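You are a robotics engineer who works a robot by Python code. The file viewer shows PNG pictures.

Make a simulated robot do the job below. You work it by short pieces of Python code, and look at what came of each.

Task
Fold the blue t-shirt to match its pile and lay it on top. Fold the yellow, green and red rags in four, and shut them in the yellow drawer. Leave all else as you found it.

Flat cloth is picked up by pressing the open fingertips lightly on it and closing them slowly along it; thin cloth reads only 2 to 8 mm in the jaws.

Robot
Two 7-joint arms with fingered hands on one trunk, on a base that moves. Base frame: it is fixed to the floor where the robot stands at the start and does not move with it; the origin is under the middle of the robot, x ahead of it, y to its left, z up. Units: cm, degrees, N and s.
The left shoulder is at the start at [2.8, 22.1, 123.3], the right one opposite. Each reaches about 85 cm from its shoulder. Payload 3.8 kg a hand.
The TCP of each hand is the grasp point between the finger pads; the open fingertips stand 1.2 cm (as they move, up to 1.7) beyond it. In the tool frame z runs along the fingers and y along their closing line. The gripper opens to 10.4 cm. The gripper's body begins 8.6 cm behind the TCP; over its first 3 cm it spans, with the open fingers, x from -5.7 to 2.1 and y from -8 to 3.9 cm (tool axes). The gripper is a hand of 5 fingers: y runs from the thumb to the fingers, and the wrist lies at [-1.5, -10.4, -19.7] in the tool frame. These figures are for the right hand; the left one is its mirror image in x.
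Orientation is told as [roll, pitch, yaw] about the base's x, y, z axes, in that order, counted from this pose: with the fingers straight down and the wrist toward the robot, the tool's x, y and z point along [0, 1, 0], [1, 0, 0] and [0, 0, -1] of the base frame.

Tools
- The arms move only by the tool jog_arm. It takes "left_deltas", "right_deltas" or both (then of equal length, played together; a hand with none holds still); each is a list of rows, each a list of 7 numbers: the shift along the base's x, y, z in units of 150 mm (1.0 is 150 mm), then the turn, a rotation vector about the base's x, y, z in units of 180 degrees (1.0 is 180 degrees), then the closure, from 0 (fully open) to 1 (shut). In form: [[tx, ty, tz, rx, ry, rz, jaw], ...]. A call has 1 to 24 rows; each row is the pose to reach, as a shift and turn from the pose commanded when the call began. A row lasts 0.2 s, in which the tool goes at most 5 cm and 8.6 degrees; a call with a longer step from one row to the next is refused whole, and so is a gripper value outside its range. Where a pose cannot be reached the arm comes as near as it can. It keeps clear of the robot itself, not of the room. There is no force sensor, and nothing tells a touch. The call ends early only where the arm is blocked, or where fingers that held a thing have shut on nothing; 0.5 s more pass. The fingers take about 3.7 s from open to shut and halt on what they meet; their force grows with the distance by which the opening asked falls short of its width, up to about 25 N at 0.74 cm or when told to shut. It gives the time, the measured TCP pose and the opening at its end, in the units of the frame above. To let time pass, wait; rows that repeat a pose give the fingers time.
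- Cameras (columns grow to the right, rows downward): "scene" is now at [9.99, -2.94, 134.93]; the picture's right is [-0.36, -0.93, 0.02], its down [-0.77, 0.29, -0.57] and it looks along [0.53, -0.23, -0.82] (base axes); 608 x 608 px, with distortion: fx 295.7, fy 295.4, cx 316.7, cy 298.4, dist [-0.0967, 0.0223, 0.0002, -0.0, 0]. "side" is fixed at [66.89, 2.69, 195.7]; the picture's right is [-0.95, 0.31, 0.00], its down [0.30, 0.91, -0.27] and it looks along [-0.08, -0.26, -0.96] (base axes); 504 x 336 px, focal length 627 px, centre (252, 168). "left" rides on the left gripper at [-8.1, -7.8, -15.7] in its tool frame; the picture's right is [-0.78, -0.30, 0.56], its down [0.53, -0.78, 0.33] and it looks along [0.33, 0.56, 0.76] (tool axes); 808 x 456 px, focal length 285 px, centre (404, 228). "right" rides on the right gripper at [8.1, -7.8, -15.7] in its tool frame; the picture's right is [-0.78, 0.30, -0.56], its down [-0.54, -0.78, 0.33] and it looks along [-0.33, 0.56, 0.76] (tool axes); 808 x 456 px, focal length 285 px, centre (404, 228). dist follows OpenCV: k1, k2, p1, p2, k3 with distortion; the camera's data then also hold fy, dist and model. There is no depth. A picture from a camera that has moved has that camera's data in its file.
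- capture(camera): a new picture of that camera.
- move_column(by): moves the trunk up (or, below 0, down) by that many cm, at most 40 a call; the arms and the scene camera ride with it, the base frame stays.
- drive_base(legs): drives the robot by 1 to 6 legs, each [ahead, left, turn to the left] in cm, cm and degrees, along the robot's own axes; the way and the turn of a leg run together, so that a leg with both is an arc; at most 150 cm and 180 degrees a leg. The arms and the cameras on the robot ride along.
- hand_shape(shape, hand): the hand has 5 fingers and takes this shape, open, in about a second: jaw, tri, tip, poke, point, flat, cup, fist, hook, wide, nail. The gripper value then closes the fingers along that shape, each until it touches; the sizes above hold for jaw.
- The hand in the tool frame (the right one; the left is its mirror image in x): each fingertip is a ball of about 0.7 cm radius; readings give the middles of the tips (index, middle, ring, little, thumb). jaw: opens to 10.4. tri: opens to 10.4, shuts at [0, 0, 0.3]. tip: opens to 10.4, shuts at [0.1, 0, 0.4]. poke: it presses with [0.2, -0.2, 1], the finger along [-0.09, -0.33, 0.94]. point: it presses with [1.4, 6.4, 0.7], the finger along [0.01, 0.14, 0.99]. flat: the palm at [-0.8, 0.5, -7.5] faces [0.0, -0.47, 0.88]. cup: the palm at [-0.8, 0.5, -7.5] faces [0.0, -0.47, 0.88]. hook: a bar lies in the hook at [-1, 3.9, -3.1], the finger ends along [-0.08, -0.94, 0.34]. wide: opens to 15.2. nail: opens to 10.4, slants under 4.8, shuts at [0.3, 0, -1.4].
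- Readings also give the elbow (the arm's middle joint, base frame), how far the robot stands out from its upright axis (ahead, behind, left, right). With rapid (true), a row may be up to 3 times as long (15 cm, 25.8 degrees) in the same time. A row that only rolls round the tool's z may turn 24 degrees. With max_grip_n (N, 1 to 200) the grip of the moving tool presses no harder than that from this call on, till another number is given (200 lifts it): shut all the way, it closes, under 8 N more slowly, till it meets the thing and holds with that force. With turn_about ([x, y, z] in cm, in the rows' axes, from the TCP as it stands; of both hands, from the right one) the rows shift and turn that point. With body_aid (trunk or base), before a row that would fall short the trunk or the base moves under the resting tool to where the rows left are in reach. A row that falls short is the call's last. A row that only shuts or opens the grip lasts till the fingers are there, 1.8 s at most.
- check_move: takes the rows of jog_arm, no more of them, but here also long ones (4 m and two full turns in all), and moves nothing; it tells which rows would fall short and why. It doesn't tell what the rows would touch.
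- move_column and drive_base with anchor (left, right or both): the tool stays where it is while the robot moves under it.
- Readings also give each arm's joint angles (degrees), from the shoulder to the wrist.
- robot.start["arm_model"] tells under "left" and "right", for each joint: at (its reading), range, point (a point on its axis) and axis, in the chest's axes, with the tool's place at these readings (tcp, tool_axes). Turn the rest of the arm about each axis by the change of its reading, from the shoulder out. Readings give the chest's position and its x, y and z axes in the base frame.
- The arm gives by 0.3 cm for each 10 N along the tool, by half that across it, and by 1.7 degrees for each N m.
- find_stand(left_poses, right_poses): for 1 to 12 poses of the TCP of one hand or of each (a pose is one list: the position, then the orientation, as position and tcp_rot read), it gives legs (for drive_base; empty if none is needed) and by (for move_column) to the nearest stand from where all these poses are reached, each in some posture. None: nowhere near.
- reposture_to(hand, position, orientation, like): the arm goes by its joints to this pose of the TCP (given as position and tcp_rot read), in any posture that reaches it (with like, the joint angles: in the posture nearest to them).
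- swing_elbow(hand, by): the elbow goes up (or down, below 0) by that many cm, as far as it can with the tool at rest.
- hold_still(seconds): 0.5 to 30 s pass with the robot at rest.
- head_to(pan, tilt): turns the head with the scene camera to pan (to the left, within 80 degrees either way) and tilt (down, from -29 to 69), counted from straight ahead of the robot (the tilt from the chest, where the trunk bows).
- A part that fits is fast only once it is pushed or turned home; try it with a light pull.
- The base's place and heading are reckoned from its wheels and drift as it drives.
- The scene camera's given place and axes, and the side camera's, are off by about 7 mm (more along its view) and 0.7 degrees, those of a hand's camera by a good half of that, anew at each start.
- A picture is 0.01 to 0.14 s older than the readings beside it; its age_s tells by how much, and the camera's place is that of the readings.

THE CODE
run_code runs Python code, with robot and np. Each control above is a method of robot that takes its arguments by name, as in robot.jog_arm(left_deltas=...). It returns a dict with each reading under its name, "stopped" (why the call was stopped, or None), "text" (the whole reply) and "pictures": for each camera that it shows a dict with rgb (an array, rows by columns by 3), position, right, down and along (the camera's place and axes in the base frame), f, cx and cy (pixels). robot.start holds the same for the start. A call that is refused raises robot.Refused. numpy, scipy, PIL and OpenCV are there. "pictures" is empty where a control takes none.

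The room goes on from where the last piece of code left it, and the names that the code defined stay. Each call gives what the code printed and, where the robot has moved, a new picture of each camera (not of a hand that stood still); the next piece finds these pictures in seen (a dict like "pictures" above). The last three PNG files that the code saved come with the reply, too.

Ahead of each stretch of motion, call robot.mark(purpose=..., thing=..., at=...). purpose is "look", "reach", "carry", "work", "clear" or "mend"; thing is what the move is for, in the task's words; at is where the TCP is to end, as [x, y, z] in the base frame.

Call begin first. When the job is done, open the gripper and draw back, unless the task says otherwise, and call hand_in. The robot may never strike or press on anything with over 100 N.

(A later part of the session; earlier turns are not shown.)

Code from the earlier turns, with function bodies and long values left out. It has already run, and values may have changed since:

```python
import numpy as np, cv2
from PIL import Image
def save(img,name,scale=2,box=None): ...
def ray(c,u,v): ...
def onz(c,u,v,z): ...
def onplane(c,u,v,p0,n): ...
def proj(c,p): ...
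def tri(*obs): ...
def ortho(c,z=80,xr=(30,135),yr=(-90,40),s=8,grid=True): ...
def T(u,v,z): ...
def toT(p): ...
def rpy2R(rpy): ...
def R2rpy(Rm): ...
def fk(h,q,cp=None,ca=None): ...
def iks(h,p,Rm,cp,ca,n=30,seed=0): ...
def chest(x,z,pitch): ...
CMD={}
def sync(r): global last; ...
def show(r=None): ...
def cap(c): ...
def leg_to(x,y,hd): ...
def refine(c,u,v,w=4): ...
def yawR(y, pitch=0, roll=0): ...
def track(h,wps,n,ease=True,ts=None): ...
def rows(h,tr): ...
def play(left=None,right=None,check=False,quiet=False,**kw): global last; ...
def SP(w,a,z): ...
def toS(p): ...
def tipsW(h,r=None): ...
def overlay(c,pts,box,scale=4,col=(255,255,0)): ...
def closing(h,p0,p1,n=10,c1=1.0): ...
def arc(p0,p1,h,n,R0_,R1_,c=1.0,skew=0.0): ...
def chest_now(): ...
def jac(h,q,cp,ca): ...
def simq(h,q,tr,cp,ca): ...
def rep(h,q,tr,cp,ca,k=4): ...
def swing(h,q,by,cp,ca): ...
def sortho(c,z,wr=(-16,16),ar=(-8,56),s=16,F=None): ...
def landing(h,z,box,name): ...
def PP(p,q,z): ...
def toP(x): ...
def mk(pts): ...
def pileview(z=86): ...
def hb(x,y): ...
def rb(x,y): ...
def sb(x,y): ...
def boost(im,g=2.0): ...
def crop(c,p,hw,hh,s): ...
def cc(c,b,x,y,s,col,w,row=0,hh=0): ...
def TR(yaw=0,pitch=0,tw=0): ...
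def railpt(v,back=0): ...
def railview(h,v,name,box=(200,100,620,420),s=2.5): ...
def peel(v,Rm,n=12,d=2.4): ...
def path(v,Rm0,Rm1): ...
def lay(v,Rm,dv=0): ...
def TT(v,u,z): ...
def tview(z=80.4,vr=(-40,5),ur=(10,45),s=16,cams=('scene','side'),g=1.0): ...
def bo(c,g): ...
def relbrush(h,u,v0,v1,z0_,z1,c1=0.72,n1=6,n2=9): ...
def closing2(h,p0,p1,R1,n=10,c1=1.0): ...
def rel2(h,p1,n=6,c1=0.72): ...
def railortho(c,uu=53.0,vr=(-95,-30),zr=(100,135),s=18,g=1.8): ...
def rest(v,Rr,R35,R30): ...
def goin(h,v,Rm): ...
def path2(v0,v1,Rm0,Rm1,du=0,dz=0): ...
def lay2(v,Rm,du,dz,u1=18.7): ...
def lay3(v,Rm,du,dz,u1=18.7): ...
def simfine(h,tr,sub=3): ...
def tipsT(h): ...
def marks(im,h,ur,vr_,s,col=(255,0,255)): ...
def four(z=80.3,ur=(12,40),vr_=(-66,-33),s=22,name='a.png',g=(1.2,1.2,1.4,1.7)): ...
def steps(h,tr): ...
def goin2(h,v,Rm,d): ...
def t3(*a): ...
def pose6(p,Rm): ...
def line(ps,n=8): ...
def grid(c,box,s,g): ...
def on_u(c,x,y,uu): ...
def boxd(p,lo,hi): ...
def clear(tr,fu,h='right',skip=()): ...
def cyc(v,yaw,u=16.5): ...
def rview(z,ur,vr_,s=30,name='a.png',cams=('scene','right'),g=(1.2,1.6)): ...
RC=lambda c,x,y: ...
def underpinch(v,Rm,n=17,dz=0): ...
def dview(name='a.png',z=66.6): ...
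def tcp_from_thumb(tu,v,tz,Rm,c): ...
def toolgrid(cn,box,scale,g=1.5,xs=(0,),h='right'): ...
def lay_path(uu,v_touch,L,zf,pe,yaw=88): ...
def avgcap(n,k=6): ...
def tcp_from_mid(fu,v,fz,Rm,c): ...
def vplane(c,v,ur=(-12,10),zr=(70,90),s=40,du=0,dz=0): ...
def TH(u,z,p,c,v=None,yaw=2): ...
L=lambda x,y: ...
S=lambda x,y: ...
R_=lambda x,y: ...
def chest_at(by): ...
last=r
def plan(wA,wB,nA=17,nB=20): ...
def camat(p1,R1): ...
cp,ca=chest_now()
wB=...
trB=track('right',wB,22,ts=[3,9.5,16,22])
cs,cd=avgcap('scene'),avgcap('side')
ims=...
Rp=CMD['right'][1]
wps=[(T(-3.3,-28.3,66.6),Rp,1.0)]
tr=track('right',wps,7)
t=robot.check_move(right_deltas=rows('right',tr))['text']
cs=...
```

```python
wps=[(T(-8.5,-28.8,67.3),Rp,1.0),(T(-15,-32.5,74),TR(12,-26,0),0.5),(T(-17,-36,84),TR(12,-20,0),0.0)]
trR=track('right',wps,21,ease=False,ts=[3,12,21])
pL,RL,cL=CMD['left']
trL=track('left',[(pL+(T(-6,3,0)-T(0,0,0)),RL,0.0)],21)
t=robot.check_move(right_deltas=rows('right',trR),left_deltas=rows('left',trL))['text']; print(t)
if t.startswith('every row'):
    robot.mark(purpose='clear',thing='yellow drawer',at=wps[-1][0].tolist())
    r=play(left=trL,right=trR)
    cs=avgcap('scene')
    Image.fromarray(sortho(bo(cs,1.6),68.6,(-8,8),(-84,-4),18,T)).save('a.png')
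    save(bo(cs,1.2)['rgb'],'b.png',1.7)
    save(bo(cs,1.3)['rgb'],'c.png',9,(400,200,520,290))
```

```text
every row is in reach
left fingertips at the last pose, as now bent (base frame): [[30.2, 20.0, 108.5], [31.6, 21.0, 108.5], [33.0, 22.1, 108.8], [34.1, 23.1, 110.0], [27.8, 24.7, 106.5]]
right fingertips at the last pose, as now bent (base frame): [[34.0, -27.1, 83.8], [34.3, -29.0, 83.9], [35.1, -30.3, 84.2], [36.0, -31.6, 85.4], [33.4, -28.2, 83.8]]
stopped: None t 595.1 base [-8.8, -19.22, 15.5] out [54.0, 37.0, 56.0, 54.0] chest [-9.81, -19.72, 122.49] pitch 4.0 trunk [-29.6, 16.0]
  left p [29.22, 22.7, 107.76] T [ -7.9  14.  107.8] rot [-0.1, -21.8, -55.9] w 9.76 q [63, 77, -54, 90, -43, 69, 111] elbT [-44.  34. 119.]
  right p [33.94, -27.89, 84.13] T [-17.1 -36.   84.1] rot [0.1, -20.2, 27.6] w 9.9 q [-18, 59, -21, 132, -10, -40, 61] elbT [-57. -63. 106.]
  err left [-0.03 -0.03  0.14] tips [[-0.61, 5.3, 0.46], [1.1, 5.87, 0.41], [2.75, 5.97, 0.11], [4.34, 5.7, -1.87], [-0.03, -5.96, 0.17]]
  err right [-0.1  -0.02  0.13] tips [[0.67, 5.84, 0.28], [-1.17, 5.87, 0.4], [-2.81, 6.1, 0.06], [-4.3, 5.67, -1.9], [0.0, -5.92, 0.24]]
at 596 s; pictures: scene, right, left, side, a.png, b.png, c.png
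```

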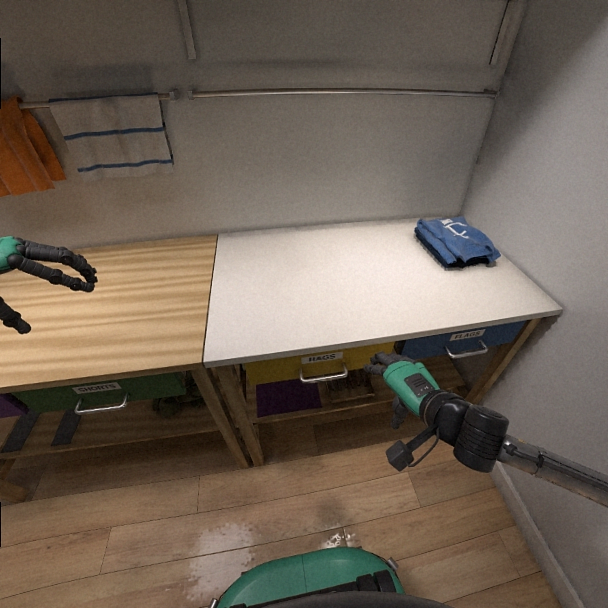

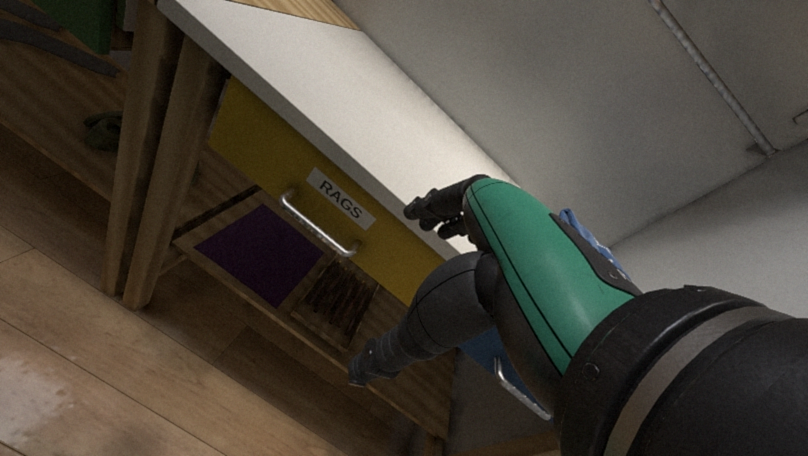

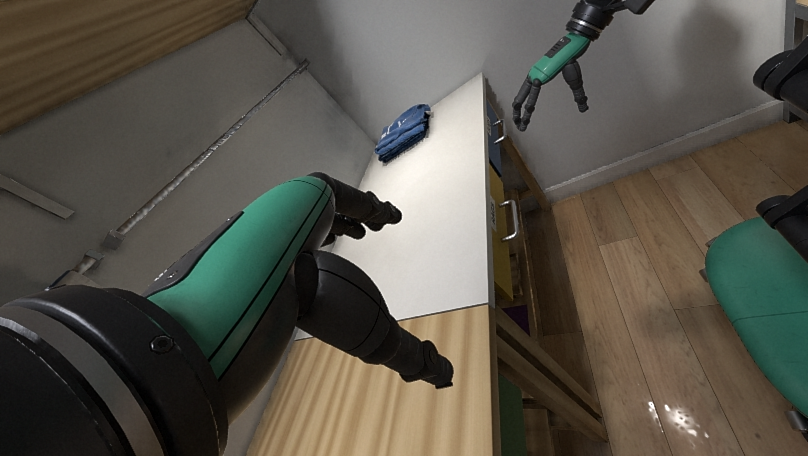

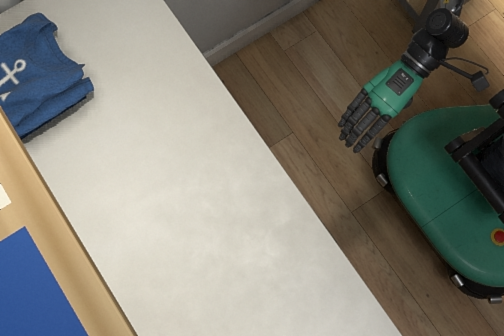

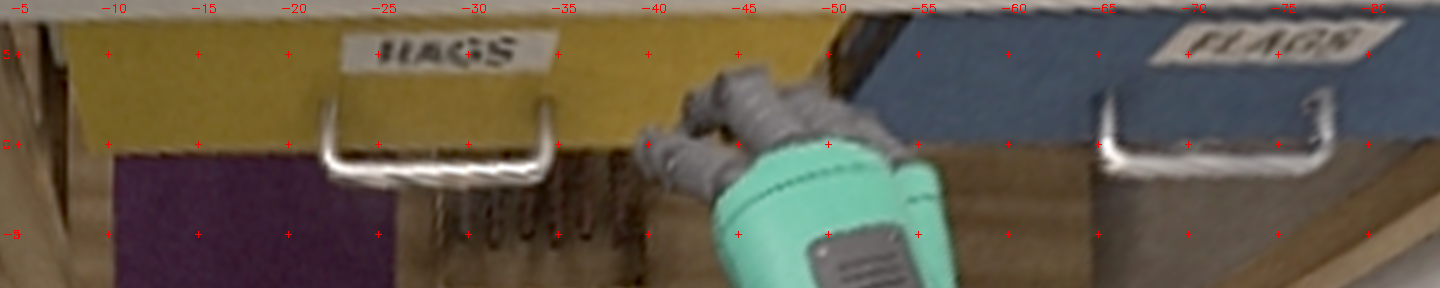

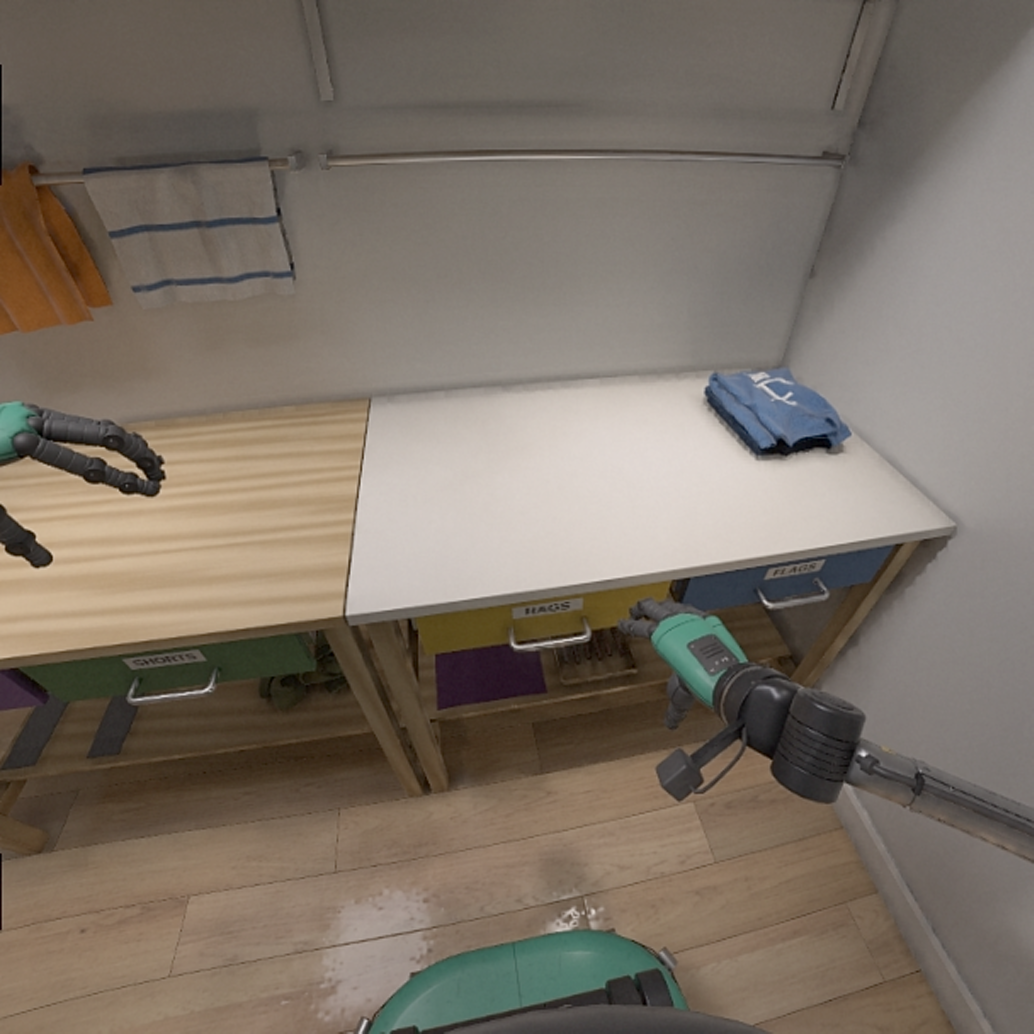

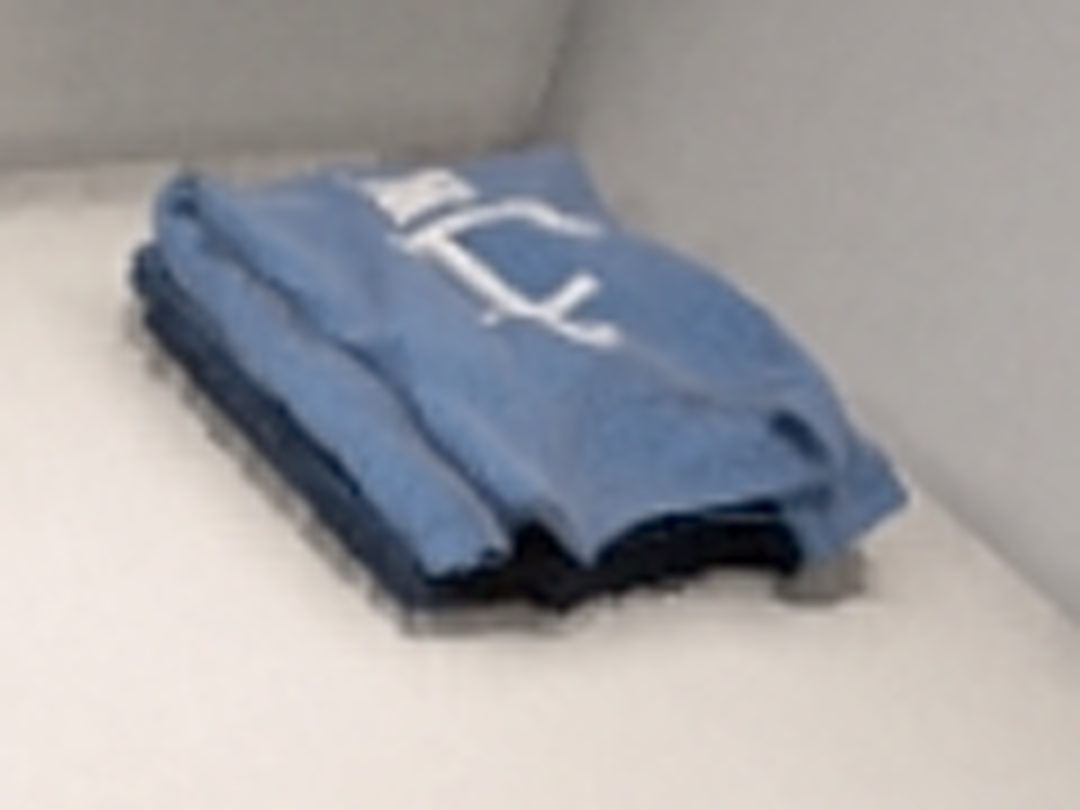

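```python
s0=robot.start['pictures']
Image.fromarray(np.hstack([s0['scene']['rgb'],cap('scene')['rgb']])).save('a.png')
save(np.hstack([s0['side']['rgb'],cap('side')['rgb']]),'b.png',1.4)
Image.fromarray(np.vstack([sortho(bo(s0['scene'],1.6),68.6,(-8,8),(-84,-4),16,T),sortho(bo(avgcap('scene'),1.6),68.6,(-8,8),(-84,-4),16,T)])).save('c.png')
```

```text
at 600 s; pictures: a.png, b.png, c.png
```

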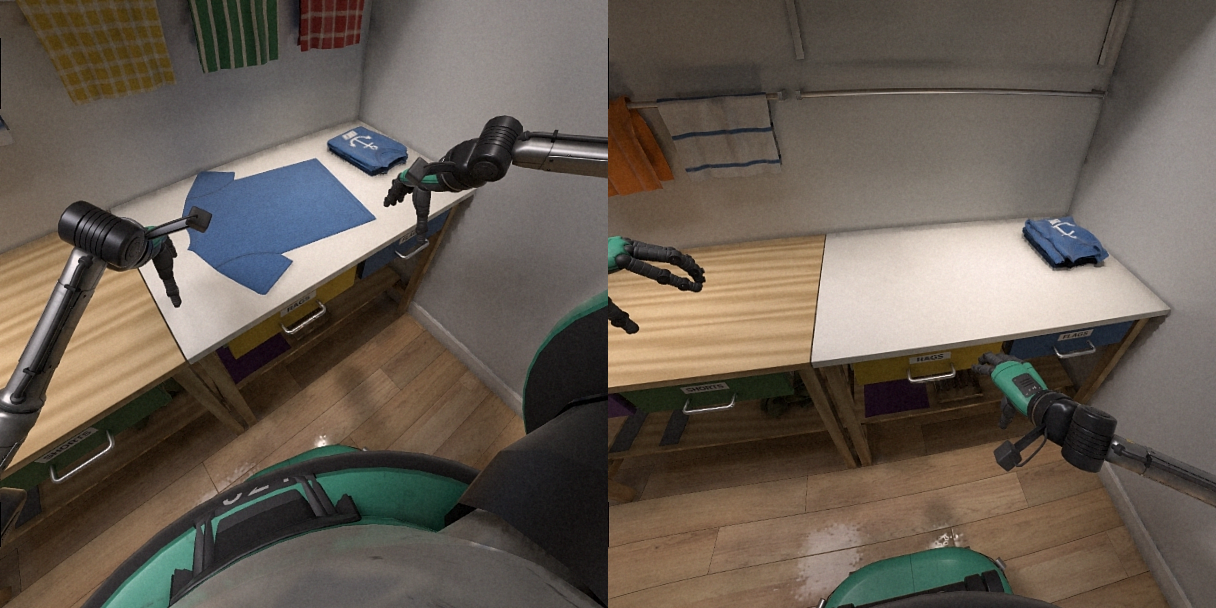

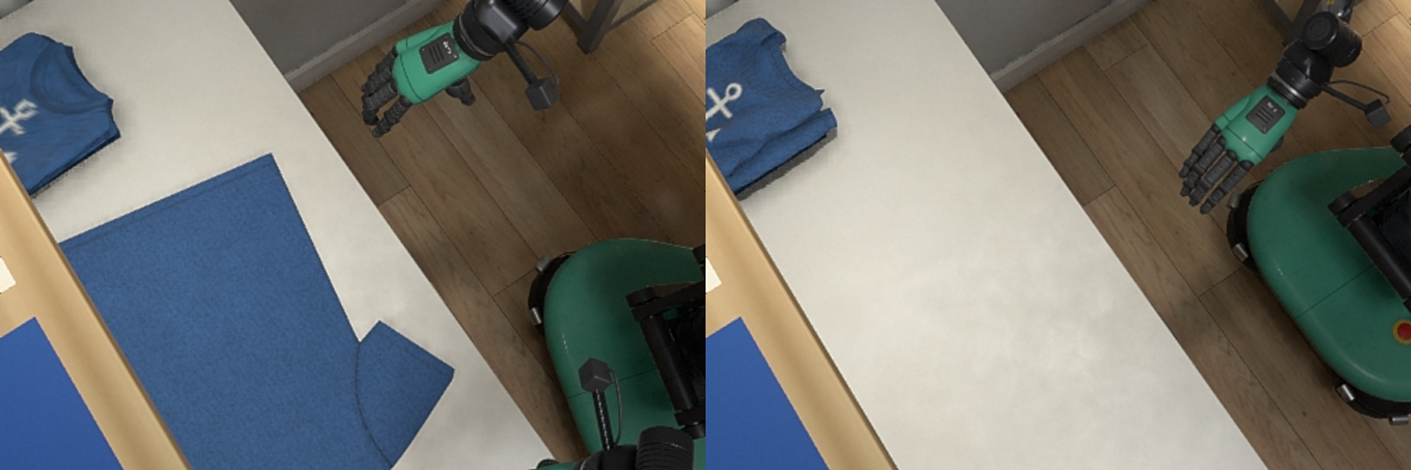

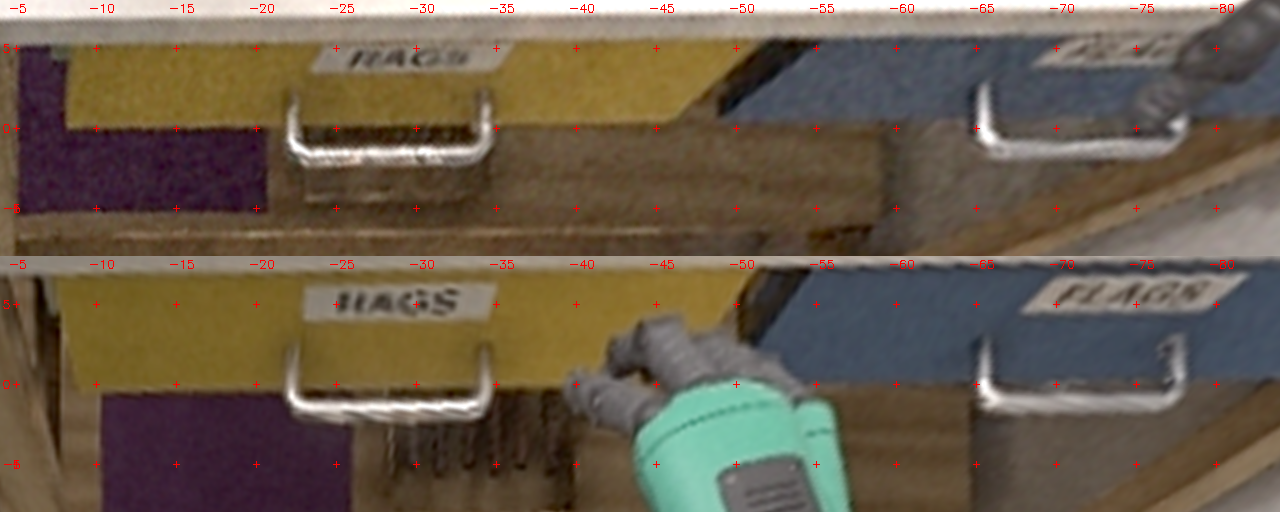

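Request:
hand_in()

```text
Handed in.
```

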